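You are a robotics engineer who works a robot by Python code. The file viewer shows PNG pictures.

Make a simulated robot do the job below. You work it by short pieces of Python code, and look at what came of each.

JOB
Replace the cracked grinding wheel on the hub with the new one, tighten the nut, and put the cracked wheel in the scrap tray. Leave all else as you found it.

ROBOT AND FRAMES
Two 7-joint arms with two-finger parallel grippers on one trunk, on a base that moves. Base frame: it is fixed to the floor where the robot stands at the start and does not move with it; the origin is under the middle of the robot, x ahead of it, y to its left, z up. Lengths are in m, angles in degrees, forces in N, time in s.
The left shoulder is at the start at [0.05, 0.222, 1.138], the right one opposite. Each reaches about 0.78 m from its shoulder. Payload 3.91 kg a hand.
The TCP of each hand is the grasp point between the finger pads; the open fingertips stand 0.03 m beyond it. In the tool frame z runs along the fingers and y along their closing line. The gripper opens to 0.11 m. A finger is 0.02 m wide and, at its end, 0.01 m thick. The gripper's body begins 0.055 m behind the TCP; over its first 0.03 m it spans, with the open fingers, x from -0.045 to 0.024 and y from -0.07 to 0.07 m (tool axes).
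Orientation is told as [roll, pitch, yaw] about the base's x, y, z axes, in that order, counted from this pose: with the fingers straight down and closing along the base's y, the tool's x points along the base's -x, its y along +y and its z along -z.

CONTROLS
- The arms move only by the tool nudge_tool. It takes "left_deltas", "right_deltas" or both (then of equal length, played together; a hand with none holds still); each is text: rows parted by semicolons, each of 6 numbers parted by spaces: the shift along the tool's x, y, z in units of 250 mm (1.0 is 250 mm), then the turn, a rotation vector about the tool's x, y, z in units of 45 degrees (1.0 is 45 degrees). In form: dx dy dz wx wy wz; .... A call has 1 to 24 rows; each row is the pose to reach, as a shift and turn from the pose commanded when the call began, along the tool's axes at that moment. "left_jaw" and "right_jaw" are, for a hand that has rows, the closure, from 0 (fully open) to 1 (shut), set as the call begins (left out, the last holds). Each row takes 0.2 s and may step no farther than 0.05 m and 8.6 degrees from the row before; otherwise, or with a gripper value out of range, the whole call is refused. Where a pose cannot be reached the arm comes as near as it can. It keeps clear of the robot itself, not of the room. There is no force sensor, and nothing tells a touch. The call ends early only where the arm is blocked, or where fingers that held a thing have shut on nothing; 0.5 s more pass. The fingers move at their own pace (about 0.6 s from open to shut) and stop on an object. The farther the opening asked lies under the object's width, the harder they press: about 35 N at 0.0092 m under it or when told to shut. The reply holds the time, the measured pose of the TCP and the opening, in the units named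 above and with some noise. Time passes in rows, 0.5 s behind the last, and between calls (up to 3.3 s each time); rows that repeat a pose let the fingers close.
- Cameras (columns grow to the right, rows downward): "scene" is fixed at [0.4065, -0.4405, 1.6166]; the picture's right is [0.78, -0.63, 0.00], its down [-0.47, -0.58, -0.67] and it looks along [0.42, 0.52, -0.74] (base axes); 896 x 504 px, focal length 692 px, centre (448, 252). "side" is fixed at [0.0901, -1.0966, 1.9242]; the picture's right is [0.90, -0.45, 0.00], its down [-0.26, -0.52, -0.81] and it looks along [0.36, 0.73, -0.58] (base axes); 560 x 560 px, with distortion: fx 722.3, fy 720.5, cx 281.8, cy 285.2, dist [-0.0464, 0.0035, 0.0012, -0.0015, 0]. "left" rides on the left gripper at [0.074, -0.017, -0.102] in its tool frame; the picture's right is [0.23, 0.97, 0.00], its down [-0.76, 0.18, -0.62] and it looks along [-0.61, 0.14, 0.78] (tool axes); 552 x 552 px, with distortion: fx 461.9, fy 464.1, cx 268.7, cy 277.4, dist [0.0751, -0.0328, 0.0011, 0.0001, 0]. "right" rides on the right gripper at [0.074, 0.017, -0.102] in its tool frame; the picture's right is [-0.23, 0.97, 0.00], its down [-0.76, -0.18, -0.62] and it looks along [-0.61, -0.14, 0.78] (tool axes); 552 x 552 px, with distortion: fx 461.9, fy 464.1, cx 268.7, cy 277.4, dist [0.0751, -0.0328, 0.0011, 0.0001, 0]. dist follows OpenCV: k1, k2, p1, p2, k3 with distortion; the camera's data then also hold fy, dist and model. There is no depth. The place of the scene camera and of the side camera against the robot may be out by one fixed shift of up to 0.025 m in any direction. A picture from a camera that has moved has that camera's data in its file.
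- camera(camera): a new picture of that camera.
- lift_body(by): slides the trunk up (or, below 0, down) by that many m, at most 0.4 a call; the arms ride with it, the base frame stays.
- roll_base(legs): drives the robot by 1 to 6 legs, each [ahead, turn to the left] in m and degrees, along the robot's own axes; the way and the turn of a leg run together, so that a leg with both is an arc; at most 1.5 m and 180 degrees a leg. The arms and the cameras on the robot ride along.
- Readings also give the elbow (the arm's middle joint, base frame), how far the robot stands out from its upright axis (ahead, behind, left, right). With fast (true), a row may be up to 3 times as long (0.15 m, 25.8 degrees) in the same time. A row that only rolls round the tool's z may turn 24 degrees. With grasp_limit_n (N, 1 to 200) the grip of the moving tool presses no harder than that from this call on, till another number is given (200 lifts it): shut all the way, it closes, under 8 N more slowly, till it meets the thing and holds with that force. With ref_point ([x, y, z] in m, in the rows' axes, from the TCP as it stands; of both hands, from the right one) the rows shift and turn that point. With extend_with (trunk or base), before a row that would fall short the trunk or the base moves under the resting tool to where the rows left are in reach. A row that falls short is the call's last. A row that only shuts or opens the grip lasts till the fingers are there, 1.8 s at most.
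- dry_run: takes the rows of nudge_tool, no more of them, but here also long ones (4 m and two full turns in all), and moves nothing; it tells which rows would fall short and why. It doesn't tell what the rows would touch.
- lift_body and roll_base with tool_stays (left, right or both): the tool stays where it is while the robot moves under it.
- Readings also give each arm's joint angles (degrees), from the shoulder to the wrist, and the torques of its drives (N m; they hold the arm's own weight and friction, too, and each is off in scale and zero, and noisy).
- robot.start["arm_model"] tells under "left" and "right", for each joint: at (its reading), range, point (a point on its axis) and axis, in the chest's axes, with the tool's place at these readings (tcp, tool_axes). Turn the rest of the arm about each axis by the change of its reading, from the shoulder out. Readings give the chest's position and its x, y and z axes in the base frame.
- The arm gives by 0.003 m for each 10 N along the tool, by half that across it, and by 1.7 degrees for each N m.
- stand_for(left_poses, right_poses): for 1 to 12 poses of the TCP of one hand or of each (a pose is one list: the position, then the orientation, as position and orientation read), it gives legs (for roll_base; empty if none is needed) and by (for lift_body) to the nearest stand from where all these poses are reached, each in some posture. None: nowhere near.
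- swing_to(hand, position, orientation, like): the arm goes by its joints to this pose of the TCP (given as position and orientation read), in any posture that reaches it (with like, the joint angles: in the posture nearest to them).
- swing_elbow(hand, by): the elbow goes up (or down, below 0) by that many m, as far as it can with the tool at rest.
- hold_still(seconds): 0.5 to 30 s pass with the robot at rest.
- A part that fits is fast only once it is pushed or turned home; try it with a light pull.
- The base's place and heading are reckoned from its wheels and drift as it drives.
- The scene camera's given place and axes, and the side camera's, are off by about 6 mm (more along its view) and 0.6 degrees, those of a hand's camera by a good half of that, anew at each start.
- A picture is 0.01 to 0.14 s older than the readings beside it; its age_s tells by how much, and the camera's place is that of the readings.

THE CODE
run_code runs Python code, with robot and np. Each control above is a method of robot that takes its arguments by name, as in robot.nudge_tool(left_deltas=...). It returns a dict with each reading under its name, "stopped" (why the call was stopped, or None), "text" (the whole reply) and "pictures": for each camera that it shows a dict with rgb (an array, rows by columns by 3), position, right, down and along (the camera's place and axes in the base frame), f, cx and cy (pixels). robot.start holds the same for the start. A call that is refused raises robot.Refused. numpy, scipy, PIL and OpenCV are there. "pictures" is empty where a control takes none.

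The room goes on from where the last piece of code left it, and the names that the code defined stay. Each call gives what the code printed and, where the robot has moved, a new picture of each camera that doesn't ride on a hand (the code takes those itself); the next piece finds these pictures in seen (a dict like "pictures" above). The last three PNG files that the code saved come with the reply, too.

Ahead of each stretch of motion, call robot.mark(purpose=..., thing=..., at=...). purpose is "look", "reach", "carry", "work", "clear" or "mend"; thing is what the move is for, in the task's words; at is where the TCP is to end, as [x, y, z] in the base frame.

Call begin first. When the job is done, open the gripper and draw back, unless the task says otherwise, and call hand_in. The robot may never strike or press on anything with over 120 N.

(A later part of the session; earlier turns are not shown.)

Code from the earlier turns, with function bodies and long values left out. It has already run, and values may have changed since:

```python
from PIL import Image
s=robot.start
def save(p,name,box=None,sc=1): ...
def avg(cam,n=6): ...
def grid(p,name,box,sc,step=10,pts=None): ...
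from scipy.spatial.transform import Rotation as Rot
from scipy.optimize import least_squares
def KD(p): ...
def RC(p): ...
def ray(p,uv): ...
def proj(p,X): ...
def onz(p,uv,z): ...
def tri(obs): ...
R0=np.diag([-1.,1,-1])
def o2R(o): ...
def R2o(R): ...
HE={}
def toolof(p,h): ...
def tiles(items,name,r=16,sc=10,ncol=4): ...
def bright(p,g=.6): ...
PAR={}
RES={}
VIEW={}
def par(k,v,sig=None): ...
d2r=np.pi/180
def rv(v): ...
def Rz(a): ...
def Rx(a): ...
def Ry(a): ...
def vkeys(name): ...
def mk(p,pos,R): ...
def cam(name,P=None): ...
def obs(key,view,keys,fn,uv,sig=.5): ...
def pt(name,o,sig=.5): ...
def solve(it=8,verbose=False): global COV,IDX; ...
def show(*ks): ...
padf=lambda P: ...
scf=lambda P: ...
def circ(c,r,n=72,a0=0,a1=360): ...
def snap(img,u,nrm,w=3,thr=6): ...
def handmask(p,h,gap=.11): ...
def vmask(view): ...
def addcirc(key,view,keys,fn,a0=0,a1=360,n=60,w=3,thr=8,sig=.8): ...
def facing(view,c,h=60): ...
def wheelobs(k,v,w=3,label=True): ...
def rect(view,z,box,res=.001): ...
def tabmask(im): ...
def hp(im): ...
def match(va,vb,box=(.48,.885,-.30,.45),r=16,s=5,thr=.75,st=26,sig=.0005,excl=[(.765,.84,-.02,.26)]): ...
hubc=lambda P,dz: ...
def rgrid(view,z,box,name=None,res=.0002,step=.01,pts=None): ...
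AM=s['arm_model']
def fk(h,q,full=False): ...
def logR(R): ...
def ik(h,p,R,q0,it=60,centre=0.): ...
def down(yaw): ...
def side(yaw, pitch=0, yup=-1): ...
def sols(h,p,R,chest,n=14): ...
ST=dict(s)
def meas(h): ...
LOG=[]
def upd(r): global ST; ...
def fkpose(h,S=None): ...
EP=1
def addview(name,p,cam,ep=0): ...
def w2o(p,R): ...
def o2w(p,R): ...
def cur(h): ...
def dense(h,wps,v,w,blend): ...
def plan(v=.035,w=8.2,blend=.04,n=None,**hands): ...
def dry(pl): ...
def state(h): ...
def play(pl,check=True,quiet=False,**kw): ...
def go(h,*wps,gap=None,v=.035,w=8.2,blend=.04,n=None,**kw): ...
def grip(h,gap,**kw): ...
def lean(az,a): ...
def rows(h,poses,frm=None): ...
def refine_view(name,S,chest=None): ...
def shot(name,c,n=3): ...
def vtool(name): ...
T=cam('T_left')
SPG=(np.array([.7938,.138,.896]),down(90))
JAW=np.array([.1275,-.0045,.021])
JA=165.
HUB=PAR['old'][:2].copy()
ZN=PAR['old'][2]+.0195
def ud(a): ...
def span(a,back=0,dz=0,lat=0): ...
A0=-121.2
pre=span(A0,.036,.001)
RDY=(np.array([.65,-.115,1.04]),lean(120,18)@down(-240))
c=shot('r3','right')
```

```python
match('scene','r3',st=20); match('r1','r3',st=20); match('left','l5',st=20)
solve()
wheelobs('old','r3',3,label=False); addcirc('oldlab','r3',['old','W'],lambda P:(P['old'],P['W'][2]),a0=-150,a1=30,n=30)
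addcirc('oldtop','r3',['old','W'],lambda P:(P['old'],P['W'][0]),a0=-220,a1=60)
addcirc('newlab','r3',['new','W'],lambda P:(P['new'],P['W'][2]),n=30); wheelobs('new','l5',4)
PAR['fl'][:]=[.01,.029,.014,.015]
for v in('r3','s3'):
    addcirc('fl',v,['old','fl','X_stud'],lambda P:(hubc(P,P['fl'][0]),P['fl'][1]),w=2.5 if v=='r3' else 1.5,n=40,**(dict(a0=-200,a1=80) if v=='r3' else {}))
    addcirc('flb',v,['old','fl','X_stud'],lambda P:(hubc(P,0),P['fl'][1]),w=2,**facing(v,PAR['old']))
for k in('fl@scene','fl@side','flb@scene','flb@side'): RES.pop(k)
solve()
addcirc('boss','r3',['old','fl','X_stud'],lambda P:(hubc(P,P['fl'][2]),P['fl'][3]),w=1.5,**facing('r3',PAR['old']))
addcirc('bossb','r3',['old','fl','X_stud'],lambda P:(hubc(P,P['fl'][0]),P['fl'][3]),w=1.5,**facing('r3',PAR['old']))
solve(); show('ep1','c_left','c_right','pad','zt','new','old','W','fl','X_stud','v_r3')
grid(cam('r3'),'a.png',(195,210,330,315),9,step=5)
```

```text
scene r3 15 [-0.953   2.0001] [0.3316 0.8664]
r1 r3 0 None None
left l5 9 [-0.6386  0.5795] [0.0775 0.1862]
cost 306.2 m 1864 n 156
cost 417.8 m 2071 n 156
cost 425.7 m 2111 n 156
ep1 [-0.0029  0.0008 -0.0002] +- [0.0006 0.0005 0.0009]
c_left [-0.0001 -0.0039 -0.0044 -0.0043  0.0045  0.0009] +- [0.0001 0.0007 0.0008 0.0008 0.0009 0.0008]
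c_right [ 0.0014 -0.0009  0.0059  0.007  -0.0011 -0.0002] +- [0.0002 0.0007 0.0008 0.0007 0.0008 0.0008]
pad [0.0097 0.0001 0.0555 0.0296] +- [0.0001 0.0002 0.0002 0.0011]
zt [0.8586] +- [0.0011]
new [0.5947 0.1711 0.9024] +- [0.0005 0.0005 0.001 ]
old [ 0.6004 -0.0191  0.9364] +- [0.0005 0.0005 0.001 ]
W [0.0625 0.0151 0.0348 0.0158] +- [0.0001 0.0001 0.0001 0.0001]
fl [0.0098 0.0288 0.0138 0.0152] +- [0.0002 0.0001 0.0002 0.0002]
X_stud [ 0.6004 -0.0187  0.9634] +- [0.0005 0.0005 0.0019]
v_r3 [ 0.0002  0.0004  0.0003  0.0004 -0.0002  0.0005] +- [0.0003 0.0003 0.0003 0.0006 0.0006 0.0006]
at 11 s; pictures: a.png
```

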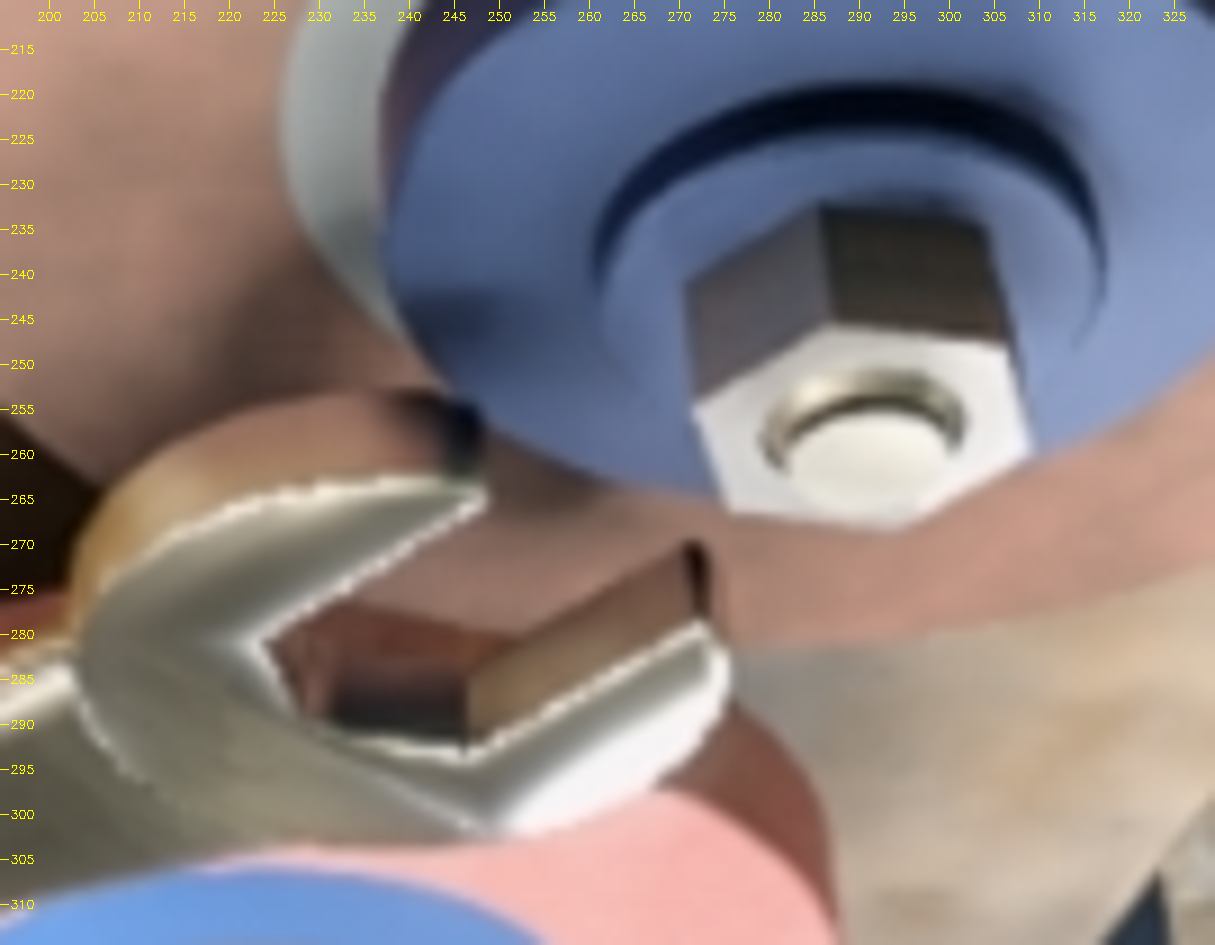

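```python
c3,s3=cam('r3'),cam('s3')
def hexfit(p,u,z):
    X=onz(p,np.array(u,float),z); c=X.mean(0); d=X-c; a=np.angle(np.exp(6j*np.arctan2(d[:,1],d[:,0])).sum())/6/d2r
    return c,np.linalg.norm(d,axis=1),a
ut=[(271.5,255),(286.8,245.6),(306.3,247.6),(309.6,259.8),(294.2,268.6),(275.5,266.3)]
for z in(.960,.961,.962): print(hexfit(c3,ut,z))
print(onz(c3,[(270.3,241.5),(285.6,232),(304.3,234.2)],.9502))
jr=[(248.8,266),(224.3,280.7),(246.3,292.6),(271.8,278.6)]; js=[(357.5,328.6),(356.2,313.8),(339.6,315),(340.9,329.8)]
J=[]
for a,b in zip(jr,js): X,e=tri([(c3,a),(s3,b)]); J.append(X); print(X,e)
zj=np.mean(J,0)[2]; J=onz(c3,jr,zj); print(J)
d=(J[0]-J[1])+(J[3]-J[2]); aj=np.arctan2(d[1],d[0])/d2r; print('dir',aj,'width',(J[0]+J[1]-J[2]-J[3])@ud(aj+90)/2)
for z in(zj-.007,zj-.008,zj-.009): print(onz(c3,[(246.4,283.8),(271,269.6)],z))
jc=(J[1]+J[2])/2+.0058*ud(aj); print('jaw centre',jc,'model',cur('left')[0]+cur('left')[1]@JAW)
print(tri([(c3,(306.3,247.6)),(s3,(350.2,351.4))]),tri([(c3,(275.5,266.3)),(s3,(349,335.3))]))
Image.fromarray(np.hstack([rgrid(v,.961,(.58,.65,-.04,.04),res=.00012) for v in('r3','s3')])).save('a.png')
```

```text
(array([ 0.5996, -0.0174,  0.96  ]), array([0.0111, 0.0112, 0.0115, 0.0113, 0.0114, 0.0114]), np.float64(0.8203771739893928))
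(array([ 0.6002, -0.0187,  0.961 ]), array([0.011 , 0.0111, 0.0115, 0.0112, 0.0114, 0.0113]), np.float64(0.8203771739894732))
(array([ 0.6008, -0.0199,  0.962 ]), array([0.011 , 0.011 , 0.0114, 0.0112, 0.0113, 0.0112]), np.float64(0.8203771739894458))
[[ 0.6105 -0.0167  0.9502]
 [ 0.6049 -0.0265  0.9502]
 [ 0.594  -0.027   0.9502]]
[ 0.6202 -0.0067  0.9607] [array([ 1. , -1.1]), array([ 0. , -0.7])]
[0.6306 0.0111 0.9611] [array([ 0., -0.]), array([ 0., -0.])]
[0.6145 0.0223 0.9607] [array([-0.2,  0.3]), array([-0. ,  0.2])]
[0.6039 0.0035 0.9609] [array([ 0.2, -0.2]), array([ 0. , -0.1])]
[[ 0.6205 -0.0058  0.9609]
 [ 0.6306  0.0115  0.9609]
 [ 0.6145  0.0217  0.9609]
 [ 0.6039  0.0038  0.9609]]
dir -120.43868503609035 width 0.01908660463694034
[[0.6139 0.0226 0.9539]
 [0.6036 0.0046 0.9539]]
[[0.6135 0.0241 0.9529]
 [0.6031 0.006  0.9529]]
[[0.613  0.0255 0.9519]
 [0.6026 0.0074 0.9519]]
jaw centre [0.6196 0.0116 0.9609] model [0.6189 0.0119 0.9582]
(array([ 0.5949, -0.0287,  0.961 ]), [array([-0.1,  0.1]), array([0. , 0.1])]) (array([ 0.6062, -0.0099,  0.9619]), [array([-0. ,  0.1]), array([-0.,  0.])])
at 11 s; pictures: a.png
```

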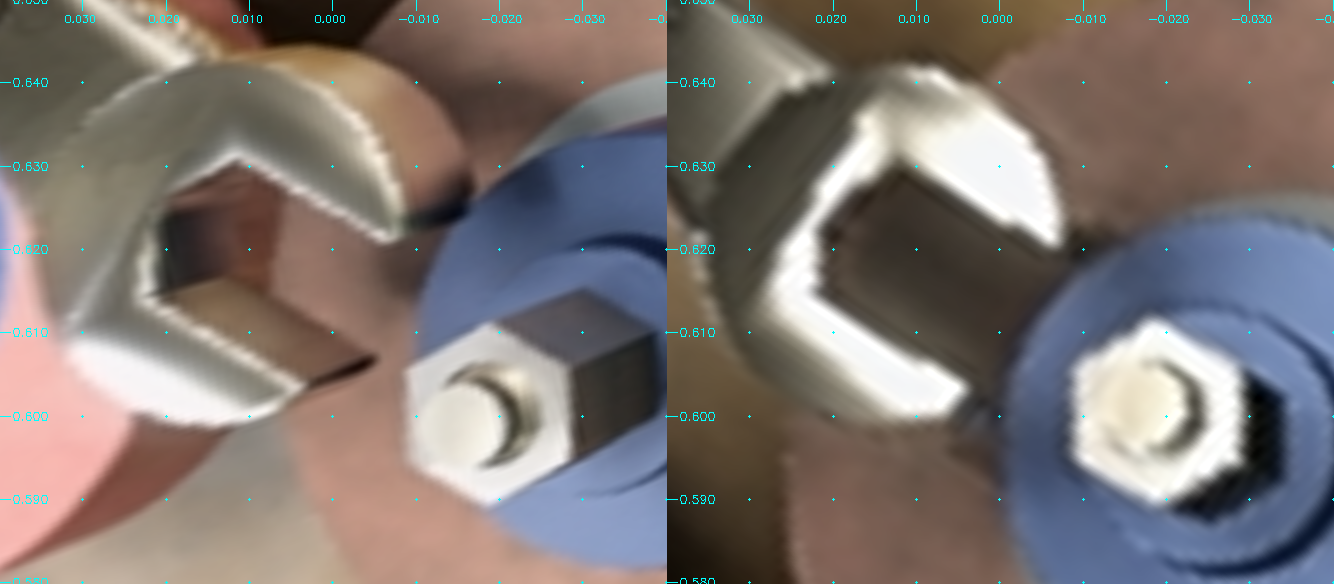

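```python
p,R=cur('left'); JAW=R.T@(np.r_[jc[:2],.957]-p); JA=43.8-aj; print(JAW,JA)
HUB=np.array([.6003,-.0188]); ZN=.9563; A0=-119.7
robot.mark(purpose='work',thing='nut',at=list(w2o(*span(A0))[0]))
go('left',span(A0,.028),span(A0,.0003),v=.007,blend=.003)
def look(tag,box=(.555,.655,-.07,.04),z=.961):
    shot('r'+tag,'right',2); shot('s'+tag,'scene',2)
    Image.fromarray(np.hstack([rgrid(v,z,box,res=.00018) for v in('r'+tag,'s'+tag)])).save('a.png')
look('4')
```

```text
[ 0.1272 -0.0051  0.0222] 164.23868503609035
left at [0.6878 0.0734 0.9789] [-0.2  0.  44.8] err mm [ 0.3 -0.9  0.4] deg [-0.14 -0.14  0.25] gap 0.0187 
   q [102.6, 21.6, -102.4, 83.9, -77.4, 83.5, -74.8] tau [14.67, -0.15, 6.01, 0.11, 0.45, 0.28, -0.14] elbow [0.5316, 0.3122, 1.1984] chest z 1.1378
at 14 s; pictures: scene, side, a.png
```

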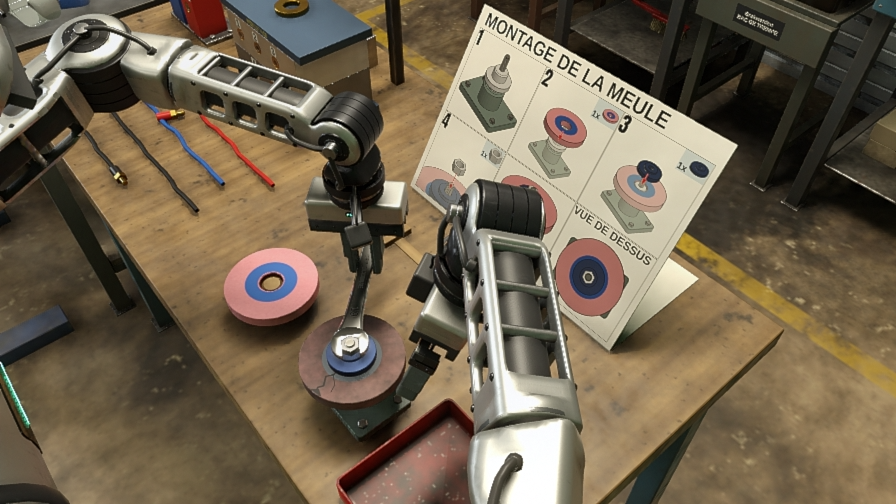

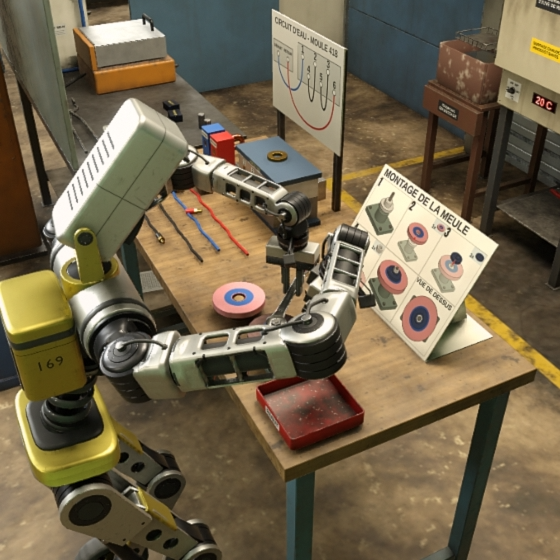

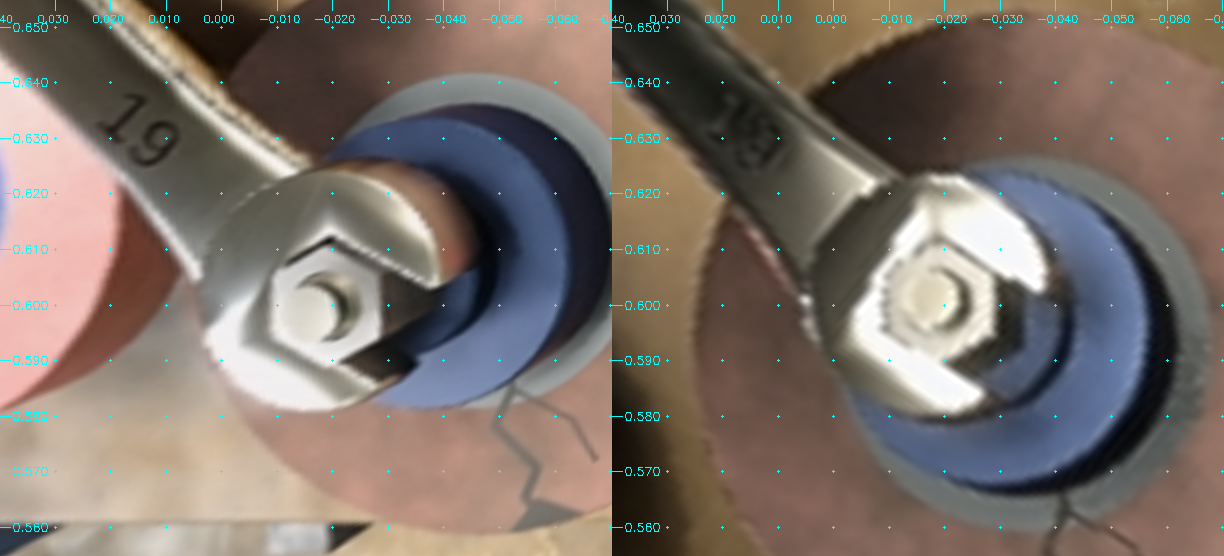

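```python
def wrench(h,S,S0):
    P,T,ps,ax=fk(h,S[h+'_joint angles'],True); J=np.vstack([np.cross(ax,P-ps).T,ax.T])
    w=1/np.array([.6,.6,.4,.4,.1,.1,.1]); dt=np.array(S[h+'_joint torques'])-S0[h+'_joint torques']
    return np.linalg.lstsq(J.T*w[:,None],dt*w,rcond=None)[0]
SF=VIEW['r3']['ST']
def nut_torque(S0):
    W=wrench('left',ST,S0); r=cur('left')[0]-np.r_[HUB,ZN]; print('F,M',np.round(W,2),'torque on nut',round(np.cross(r,W[:3])[2]+W[5],2))
def arc(a0,a1,w=3,**kw):
    n=max(2,int(abs(a1-a0)/2)); return go('left',*[span(a,.0003) for a in np.linspace(a0,a1,n+1)[1:]],w=w,blend=0,**kw)
robot.mark(purpose='work',thing='nut',at=list(w2o(*span(A0+15))[0]))
arc(A0,A0+15,2.5); nut_torque(SF); look('5')
```

```text
left at [0.6607 0.0931 0.9788] [-0.2  0.1 60.1] err mm [ 0.3 -0.6  0.3] deg [-0.19 -0.12  0.55] gap 0.0187 
   q [104.3, 27.5, -103.4, 93.7, -77.7, 82.4, -56.1] tau [13.15, -0.43, 5.91, 0.71, 0.59, 0.42, -0.29] elbow [0.5177, 0.3395, 1.2006] chest z 1.1378
F,M [-5.35  1.3  -1.52 -0.15 -0.4  -0.37] torque on nut 0.31
at 15 s; pictures: scene, side, a.png
```

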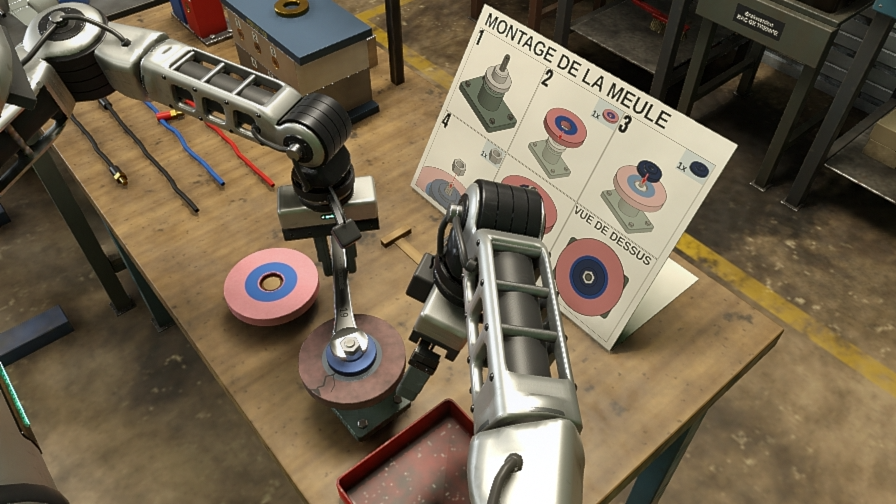

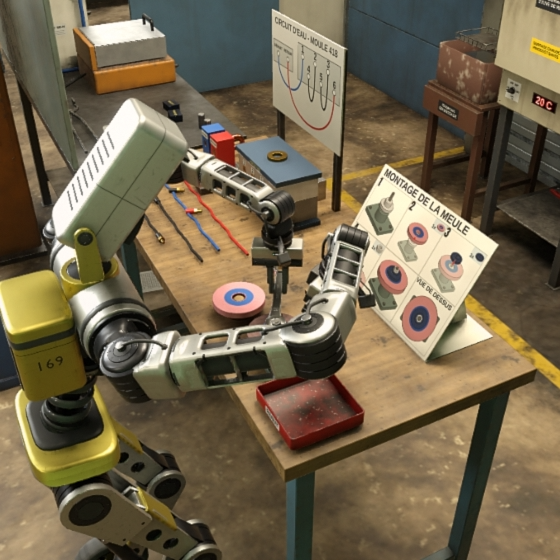

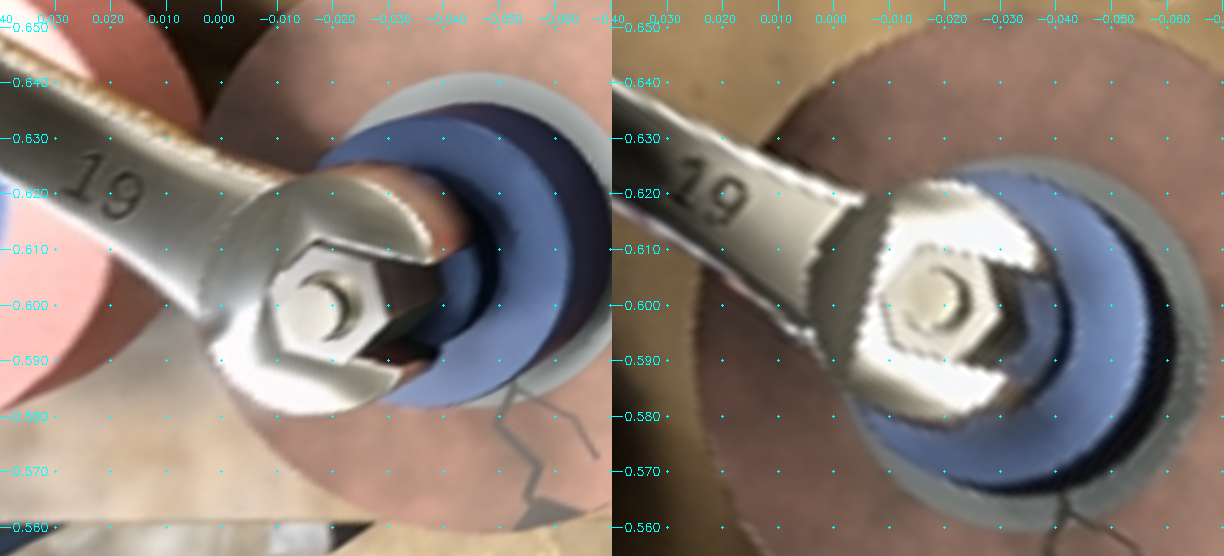

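```python
robot.mark(purpose='work',thing='nut',at=list(w2o(*span(A0+65))[0]))
arc(A0+15,A0+65,5); nut_torque(SF); look('6')
```

```text
left at [0.5523 0.0993 0.9797] [  0.1  -0.1 109.8] err mm [-0.4 -0.3  1.2] deg [0.06 0.13 0.25] gap 0.0187 
   q [110.7, 34.6, -106.2, 119.9, -77.0, 78.3, 11.2] tau [11.08, -1.48, 5.92, -0.17, 0.51, -0.09, -0.18] elbow [0.4953, 0.374, 1.2239] chest z 1.1378
F,M [ 0.15 -5.18 -5.34  0.74  0.46 -0.27] torque on nut -0.04
at 18 s; pictures: scene, side, a.png
```

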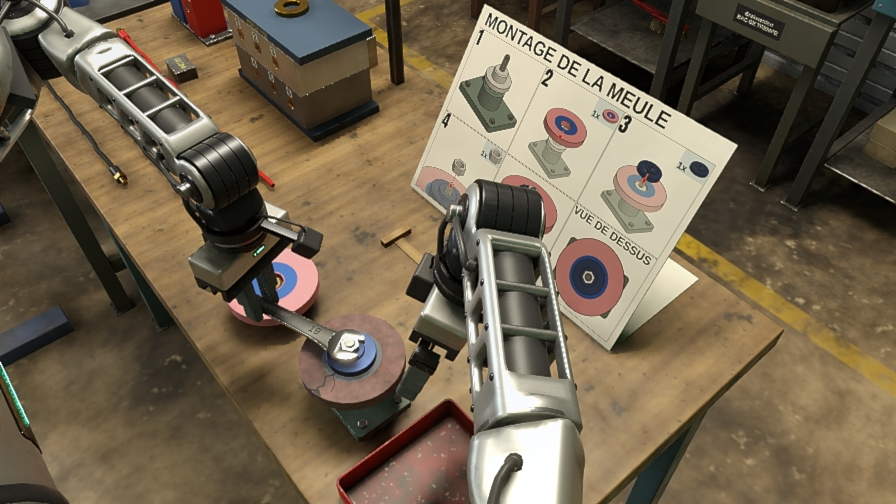

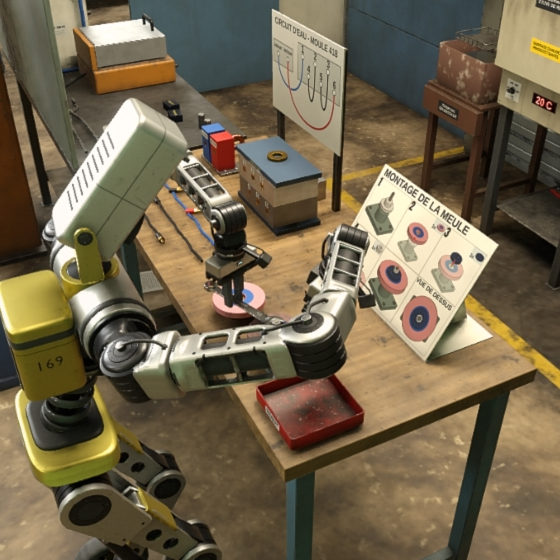

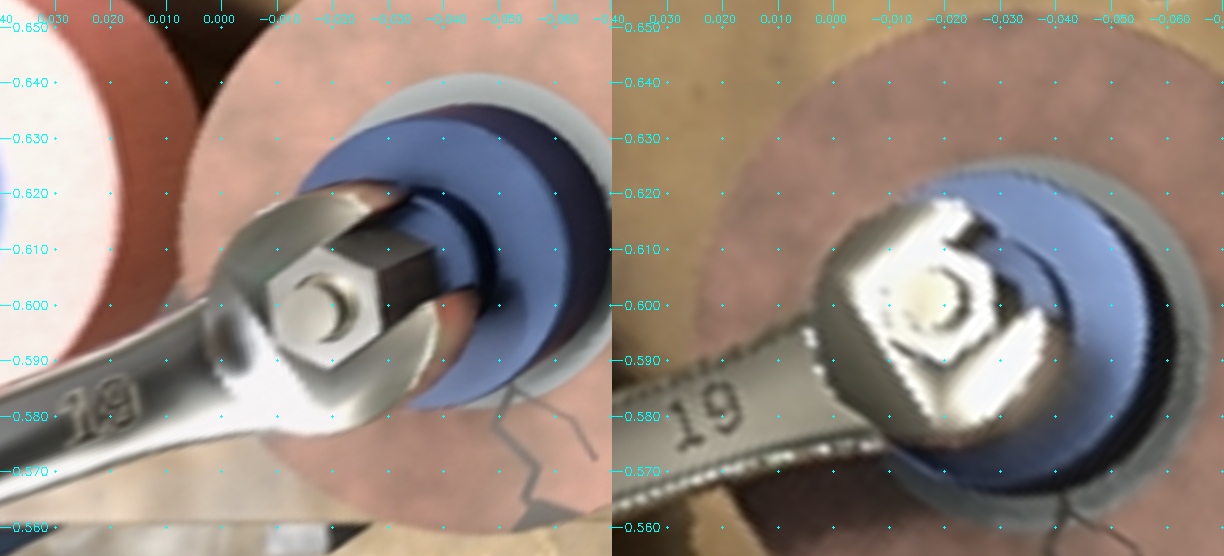

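```python
A1=A0+63
PARK=(np.array([.66,.32,1.15]),down(80))
robot.mark(purpose='clear',thing='spanner',at=list(w2o(*PARK)[0]))
go('left',span(A1,.004),span(A1,.03,.001),span(A1,.06,.004),PARK,blend=.03)
shot('r7','right')
def hexpts(c,a,r=.0111,n=6):
    V=np.array([np.array(c)+r*ud(a+60*k) for k in range(7)]); t=np.linspace(.2,.8,n)
    return np.vstack([V[k]+np.outer(t,V[k+1]-V[k]) for k in range(6)]),np.repeat(np.arange(6),n)
def fithex(view,z,a,c=None,w=3,sides=range(6)):
    p=cam(view); x=np.r_[HUB if c is None else c,a,.0096]
    for it in range(3):
        X,k=hexpts(np.r_[x[:2],z],x[2],x[3]/.866); m=np.isin(k,list(sides)); X,k=X[m],k[m]
        u=proj(p,X); t=proj(p,X+1e-4*np.array([ud(x[2]+60*j+120) for j in k]))-u; nr=np.c_[t[:,1],-t[:,0]]; nr/=np.linalg.norm(nr,axis=1)[:,None]
        e,ok=snap(p['rgb'],u,nr,w if it==0 else 2,8); E=onz(p,e[ok],z); kk=k[ok]
        f=lambda x:(((E[:,:2]-x[:2])*np.array([ud(x[2]+60*j+30)[:2] for j in kk])).sum(1)-x[3])*1e4
        o=least_squares(f,x,loss='soft_l1',x_scale=[1e-3,1e-3,1,1e-3]); x=o.x
    return x,np.std(o.fun)/10
print(fithex('r3',.961,0),fithex('r7',.961,0))
an=fithex('r7',.961,0)[0][2]; Y0=-240+an
robot.mark(purpose='reach',thing='nut',at=list(w2o(np.r_[HUB,.982],R0)[0]))
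go('right',(np.r_[HUB,1.035]+[.004,-.008,0],down(Y0)),(np.r_[HUB,1.003],down(Y0)),gap=.036,v=.025)
c=shot('r8','right'); print(fithex('r8',.9613,an,w=5),vtool('r8')[0])
grid(c,'a.png',(130,70,400,330),4,pts=proj(c,hexpts(np.r_[HUB,.9613],an)[0]))
```

```text
left at [0.6589 0.3203 1.1499] [ 0.3  0.1 79.9] err mm [-1.1  0.3 -0.1] deg [-0.05  0.31 -0.11] gap 0.0187 
   q [123.7, 52.0, -101.5, 82.5, -71.3, 108.1, -68.8] tau [11.95, -3.9, 5.69, -0.91, 0.01, -0.06, 0.1] elbow [0.4218, 0.4442, 1.2473] chest z 1.1381
(array([ 0.6002, -0.0187,  0.6263,  0.0096]), np.float64(0.09803949784811447)) (array([ 0.5995, -0.0181,  5.8646,  0.0097]), np.float64(0.10421656795922014))
right at [ 0.6006 -0.0188  1.0034] [  0.1  -0.2 125.9] err mm [0.3 0.  0.4] deg [0.1  0.2  0.02] gap 0.0358 
   q [114.0, 16.7, -107.5, 99.6, -68.4, 77.0, 131.0] tau [9.44, 0.56, 6.14, -2.06, 0.03, 0.05, -0.07] elbow [0.5232, -0.2903, 1.2521] chest z 1.1377
(array([ 0.5989, -0.018 ,  5.7737,  0.0096]), np.float64(0.1087879402318356)) [ 0.5996 -0.0176  1.0025]
at 22 s; pictures: scene, side, a.png
```

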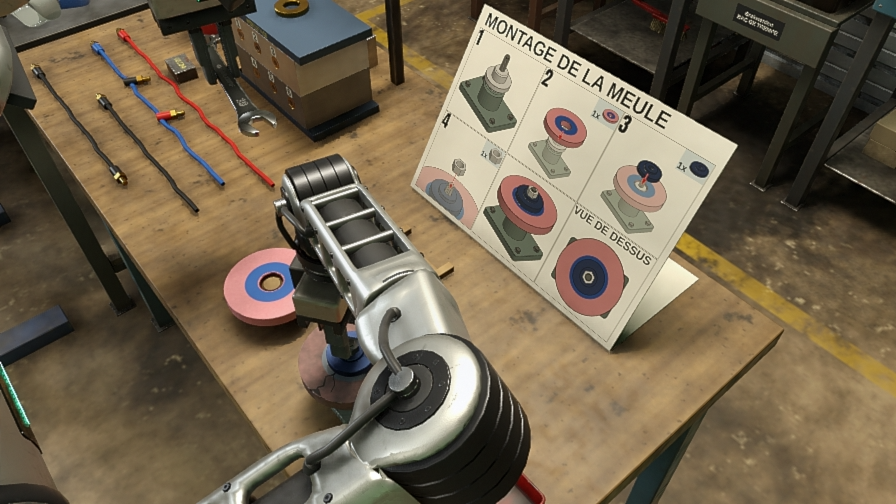

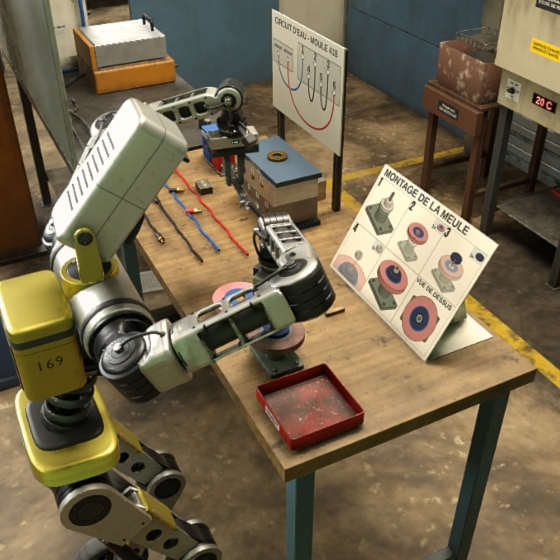

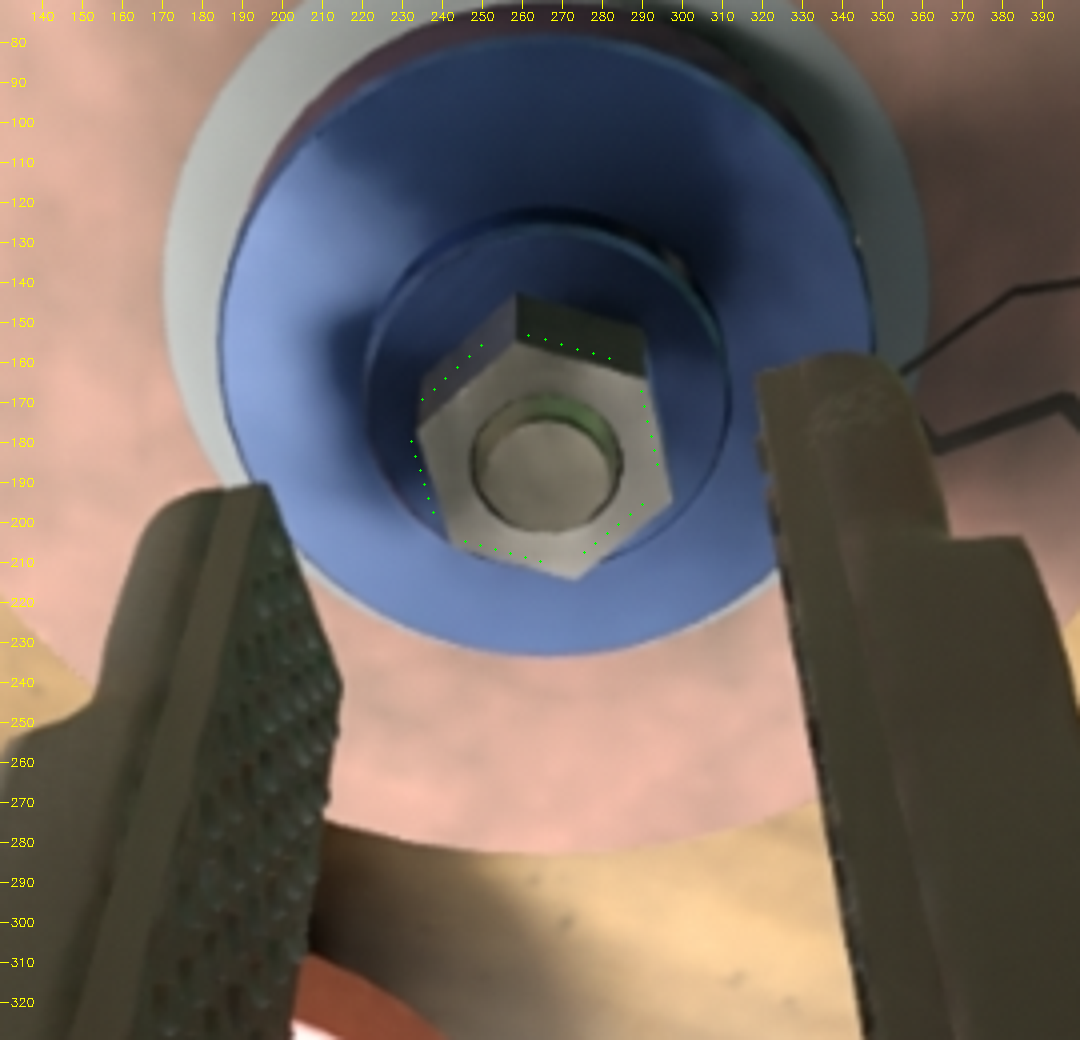

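```python
def hubobs(v,w=4):
    for ww in(w,2):
        addcirc('fl',v,['old','fl','X_stud'],lambda P:(hubc(P,P['fl'][0]),P['fl'][1]),w=ww,n=40,sig=1.2)
        addcirc('oldlab',v,['old','W'],lambda P:(P['old'],P['W'][2]),w=ww,sig=1.,**facing(v,PAR['old'],100))
        addcirc('oldtop',v,['old','W'],lambda P:(P['old'],P['W'][0]),w=ww,sig=1.)
        solve(3)
hubobs('r8'); show('c_right','old','X_stud','v_r8','pad')
print(fithex('r8',PAR['old'][2]+.025,an),vtool('r8')[0],cur('right')[0])
OFF=cur('right')[0]-vtool('r8')[0]+np.r_[PAR['X_stud'][:2]-HUB,PAR['old'][2]-.9364]; print(OFF)
assert np.abs(OFF).max()<.002
NP=np.r_[HUB,.9822]+OFF
go('right',(NP,down(Y0)),v=.012)
grip('right',0,grasp_limit_n=25)
c=shot('r9','right'); grid(c,'a.png',(130,70,400,330),4)
def spinplan(p,y0,dy,pitch,step=23.5):
    n=int(np.ceil(abs(dy)/step+1)); ws=np.ones(n); ws[0]=ws[-1]=.5; u=np.cumsum(ws)/ws.sum()
    return {'right':[w2o(p+[0,0,pitch*dy*t/360],down(y0+dy*t)) for t in u]}
for dy in(290,295,300,305): print(dy,dry(spinplan(NP,Y0,dy,.00175)))
```

```text
cost 506.1 m 2205 n 186
cost 465.9 m 2216 n 186
c_right [ 0.0014 -0.0013  0.0061  0.0067 -0.0009 -0.0002] +- [0.0002 0.0007 0.0008 0.0007 0.0008 0.0008]
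old [ 0.6003 -0.0191  0.9359] +- [0.0005 0.0005 0.001 ]
X_stud [ 0.6003 -0.0188  0.9631] +- [0.0005 0.0005 0.0019]
v_r8 [-0.0006 -0.0005 -0.0006 -0.0004  0.0002  0.0001] +- [0.0003 0.0003 0.0003 0.0007 0.0007 0.0007]
pad [0.0097 0.0002 0.0556 0.0301] +- [0.0001 0.0002 0.0002 0.0011]
(array([ 0.6   , -0.0188,  5.7679,  0.0096]), np.float64(0.10893856747757483)) [ 0.6006 -0.0182  1.0027] [ 0.6004 -0.0189  1.003 ]
[-0.0002 -0.0008 -0.0002]
right at [ 0.6001 -0.0198  0.9827] [  0.1  -0.2 125.9] err mm [ 0.  -0.2  0.7] deg [0.1  0.2  0.02] gap 0.0358 
   q [112.1, 16.6, -109.0, 100.4, -70.5, 74.8, 131.8] tau [9.32, 0.48, 5.92, -1.76, -0.08, 0.0, -0.15] elbow [0.5231, -0.2885, 1.2401] chest z 1.1377
right at [ 0.6003 -0.0198  0.9827] [  0.2  -0.2 125.9] err mm [ 0.2 -0.2  0.7] deg [0.04 0.28 0.02] gap 0.0292 
   q [112.1, 16.6, -109.0, 100.2, -70.5, 74.9, 131.6] tau [9.57, 0.21, 6.08, -1.93, 0.0, 0.09, -0.04] elbow [0.526, -0.2894, 1.2444] chest z 1.1377
290 every row is in reach
295 every row is in reach
300 every row is in reach
305 every row is in reach
at 24 s; pictures: scene, side, a.png
```

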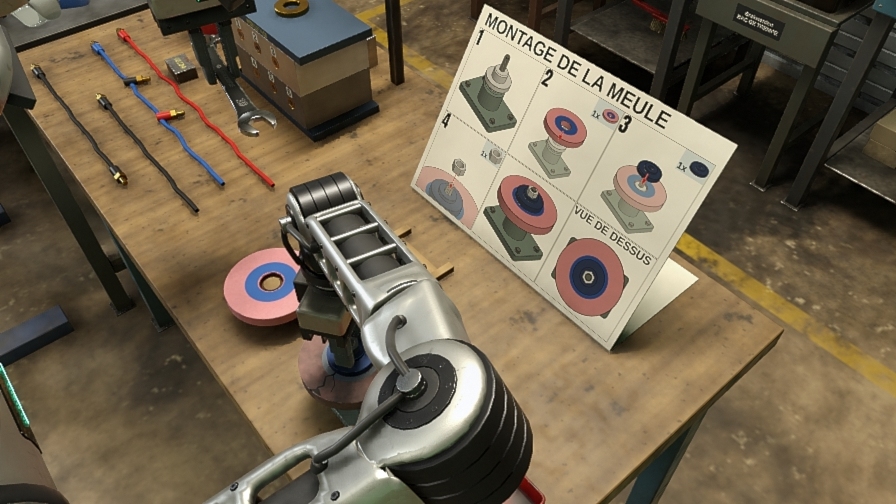

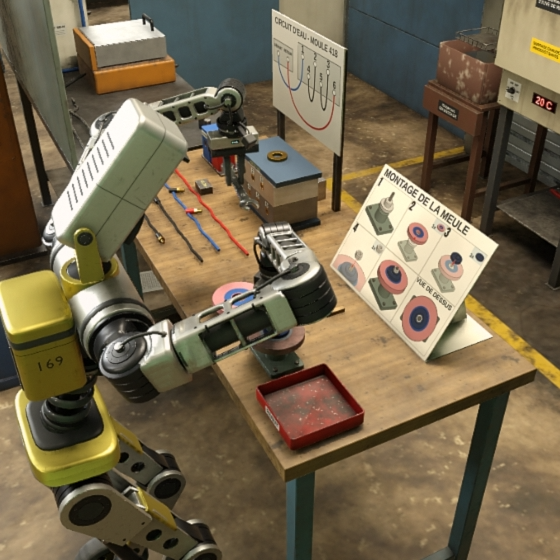

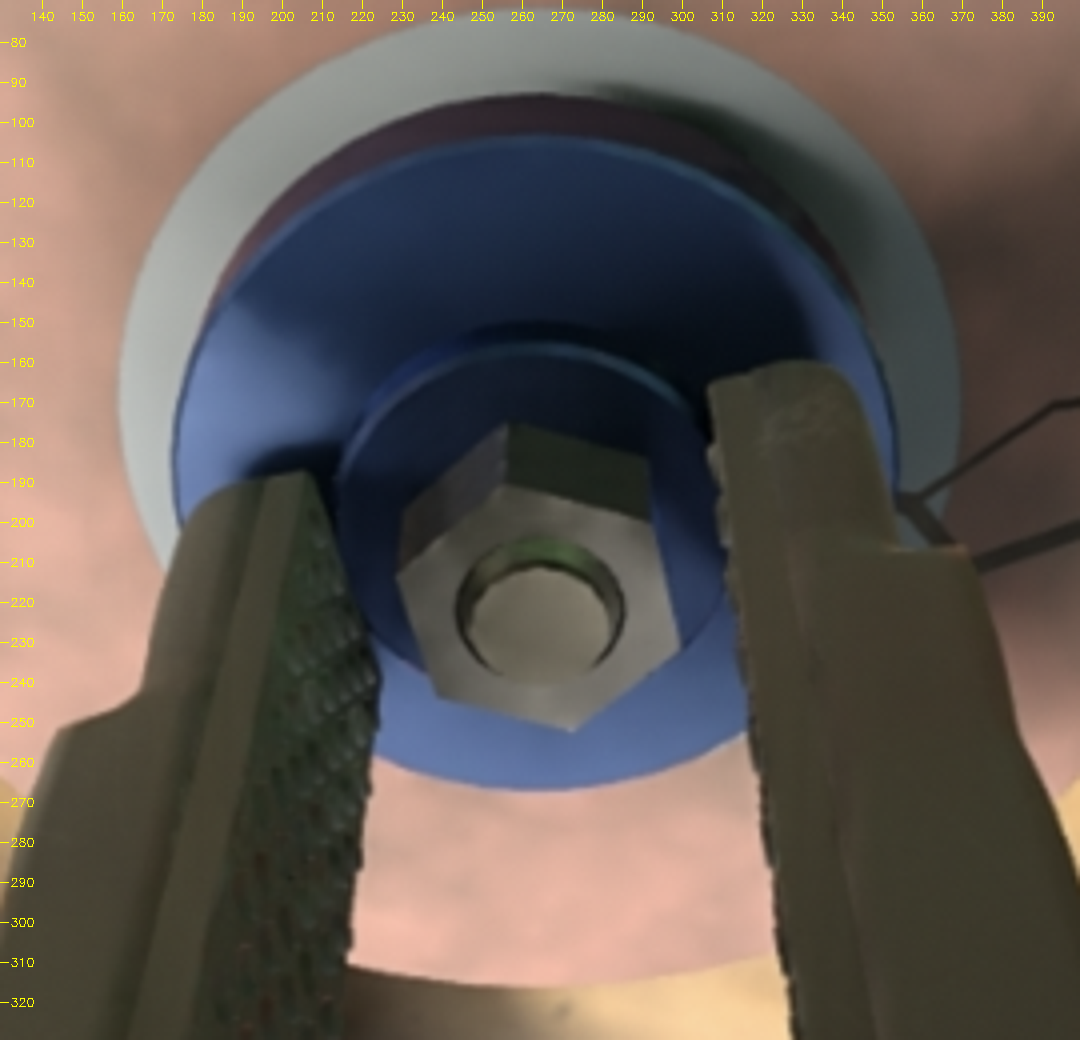

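```python
hubobs('r9'); show('c_right','old','X_stud','v_r9','pad','fl')
T=cam('T_right')
for uv,x in[((206,187),.0099),((306.5,165.3),.0099),((225,240),-.0095)]:
    d=ray(T,uv); print(uv,T['position']+d*(x-T['position'][0])/d[0])
print(vtool('r9')[0],fithex('r9',PAR['old'][2]+.025,an))
print([l['clock'] for l in LOG])
c=shot('r9b','right'); grid(bright(c),'a.png',(170,130,360,280),6)
```

```text
cost 515.5 m 2290 n 192
cost 505.0 m 2289 n 192
c_right [ 0.0014 -0.0013  0.0061  0.0066 -0.0008 -0.0002] +- [0.0001 0.0007 0.0008 0.0007 0.0008 0.0008]
old [ 0.6002 -0.0191  0.9359] +- [0.0005 0.0005 0.001 ]
X_stud [ 0.6004 -0.019   0.963 ] +- [0.0005 0.0005 0.0019]
v_r9 [-0.0001  0.     -0.0002 -0.0002  0.0001  0.    ] +- [0.0002 0.0002 0.0002 0.0007 0.0007 0.0007]
pad [0.0097 0.0002 0.0556 0.0302] +- [0.0001 0.0002 0.0002 0.001 ]
fl [0.0099 0.0289 0.0139 0.0151] +- [0.0002 0.0001 0.0002 0.0002]
(206, 187) [ 0.0099 -0.0156  0.0304]
(306.5, 165.3) [0.0099 0.0153 0.0303]
(225, 240) [-0.0095 -0.0154  0.0297]
[ 0.6006 -0.0193  0.982 ] (array([ 0.6   , -0.0187,  5.3342,  0.0096]), np.float64(0.06054288494774318))
[1.9, 5.2, 6.4, 7.0, 11.3, 13.7, 15.5, 18.0, 20.5, 22.3, 23.3, 24.4]
at 24 s; pictures: a.png
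```

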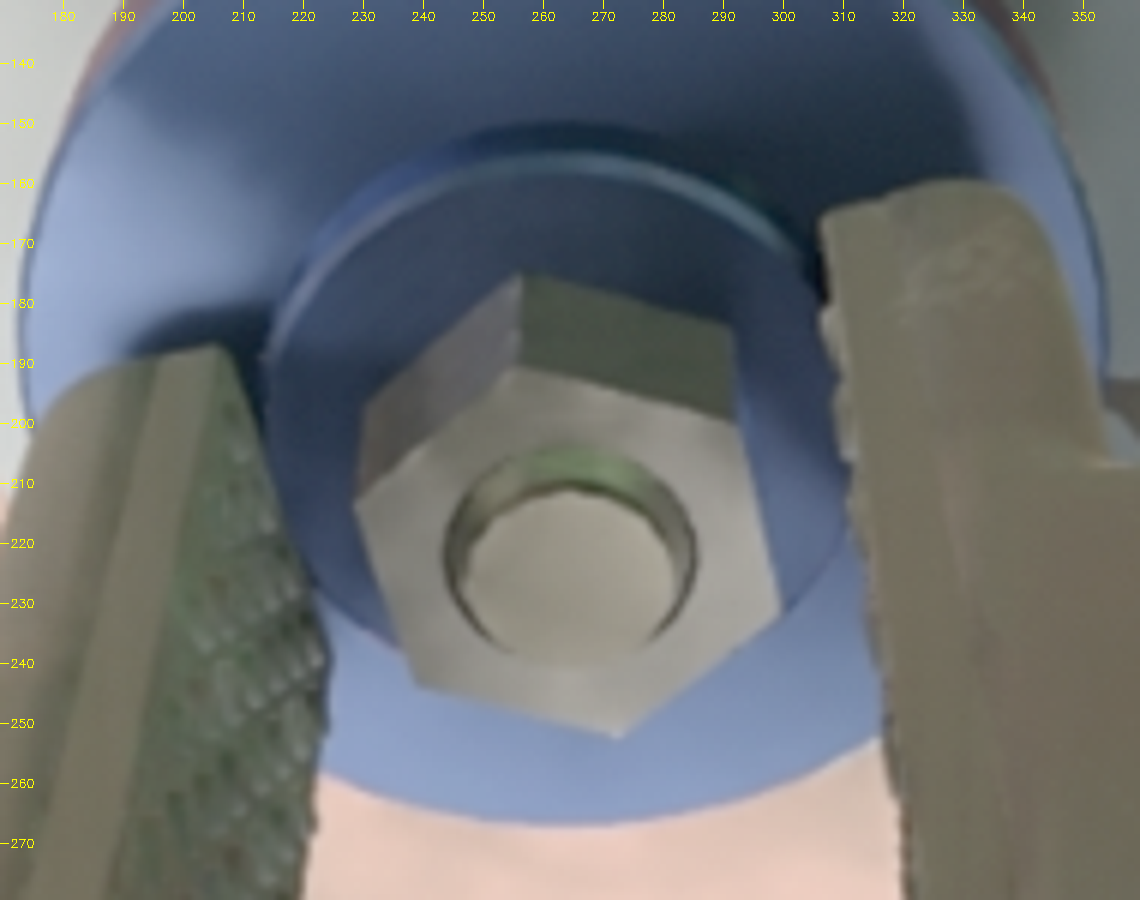

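```python
NP=NP+[-.0002,.0002,.0025]
robot.mark(purpose='mend',thing='nut',at=list(w2o(NP,R0)[0]))
go('right',(NP,down(Y0)),gap=.034,n=2)
grip('right',0)
c=shot('r10','right'); grid(bright(c),'a.png',(170,130,360,280),6)
```

```text
right at [ 0.6003 -0.0203  0.985 ] [  0.3  -0.1 125.9] err mm [ 0.4 -0.9  0.5] deg [-0.09  0.3   0.02] gap 0.0336 
   q [112.3, 16.6, -108.8, 100.4, -70.2, 75.2, 131.7] tau [10.13, 0.82, 6.18, -1.55, -0.04, 0.02, -0.04] elbow [0.5226, -0.2893, 1.2449] chest z 1.1377
right at [ 0.5987 -0.0187  0.9852] [  0.2  -0.2 125.9] err mm [-1.2  0.7  0.7] deg [0.04 0.28 0.02] gap 0.0182 
   q [112.3, 16.7, -108.8, 100.4, -70.3, 75.1, 131.7] tau [9.43, 0.29, 5.65, -1.37, 0.33, 0.65, -0.12] elbow [0.5226, -0.2893, 1.2449] chest z 1.1377
at 27 s; pictures: scene, side, a.png
```

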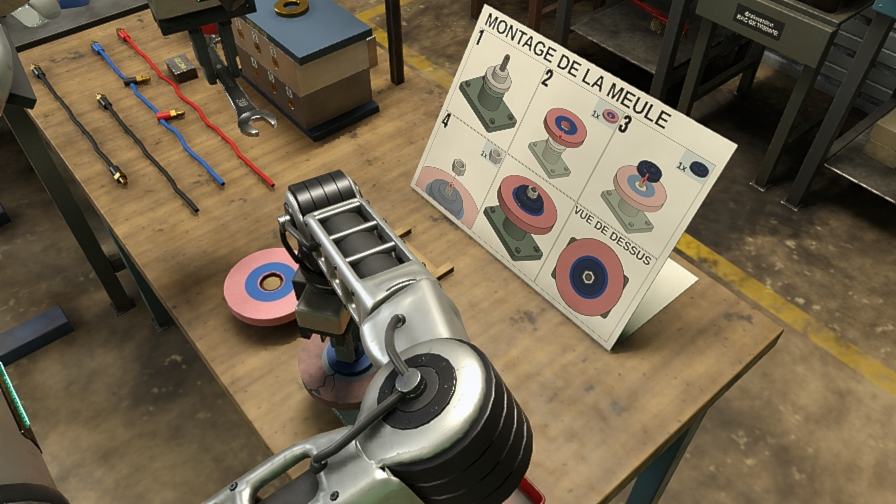

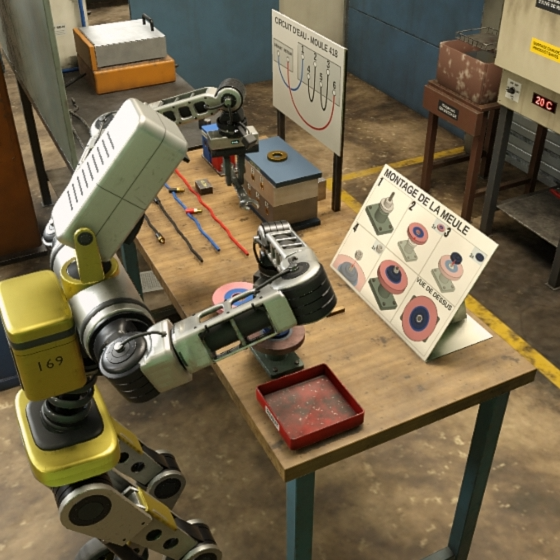

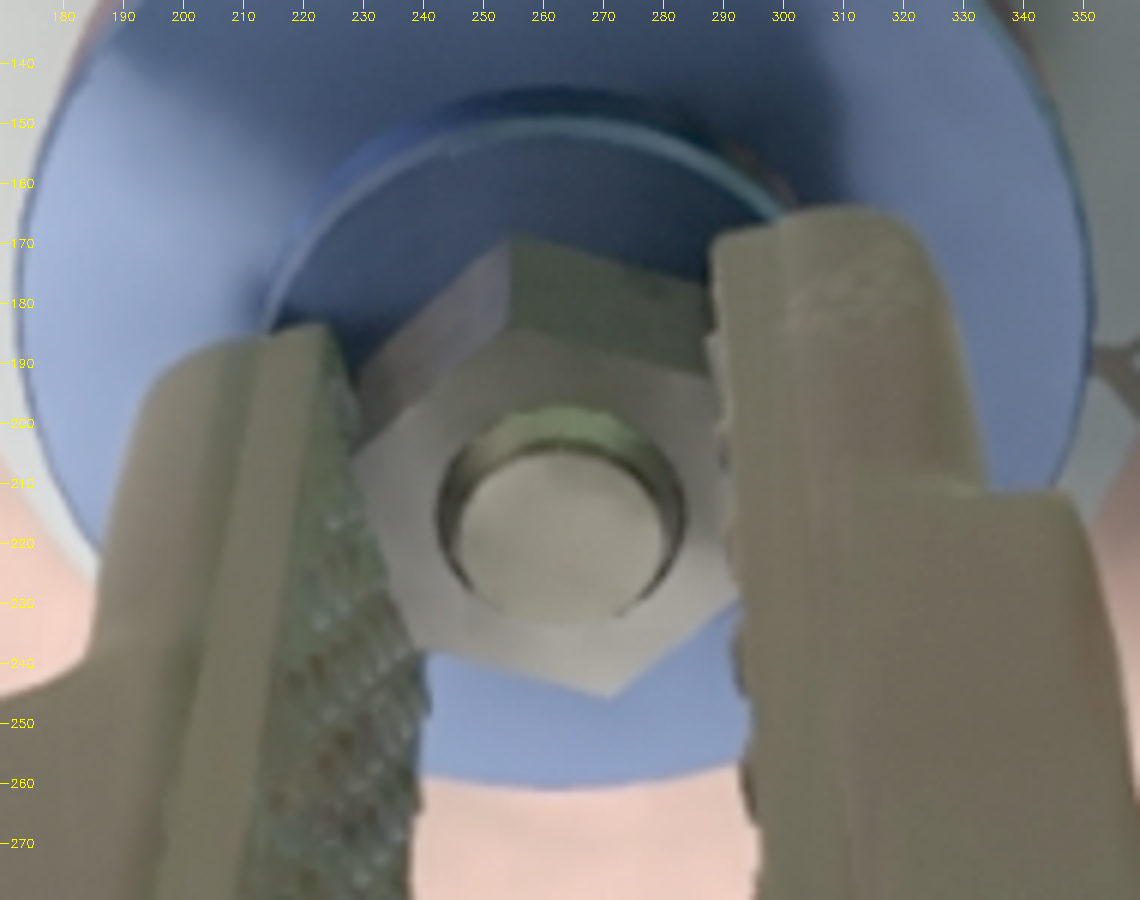

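```python
def spin(p,y0,dy,pitch,step=23.5,**kw):
    pl=spinplan(p,y0,dy,pitch,step)
    try: return play(pl,**kw)
    except robot.Refused as e:
        print('refused:',e); return play(pl,fast=True,**kw)
SFR=VIEW['r8']['ST']
robot.mark(purpose='work',thing='nut',at=list(w2o(NP+[0,0,.0015],R0)[0]))
spin(NP,Y0,300,.00175); print(np.round(wrench('right',ST,SFR),2))
c=shot('r11','right'); grid(bright(c),'a.png',(170,130,360,280),6)
```

```text
right at [ 0.6007 -0.0192  0.9859] [ 0.1 -0.2 66.3] err mm [ 0.8  0.2 -0.1] deg [0.22 0.01 0.42] gap 0.0183 
   q [97.0, 19.4, -90.8, 100.5, -83.3, 90.1, -165.0] tau [9.43, 0.12, 6.61, 0.1, 0.54, 0.63, -0.15] elbow [0.541, -0.3015, 1.1705] chest z 1.1374
[-8.3  -3.71  2.    0.22 -0.98  0.08]
at 30 s; pictures: scene, side, a.png
```

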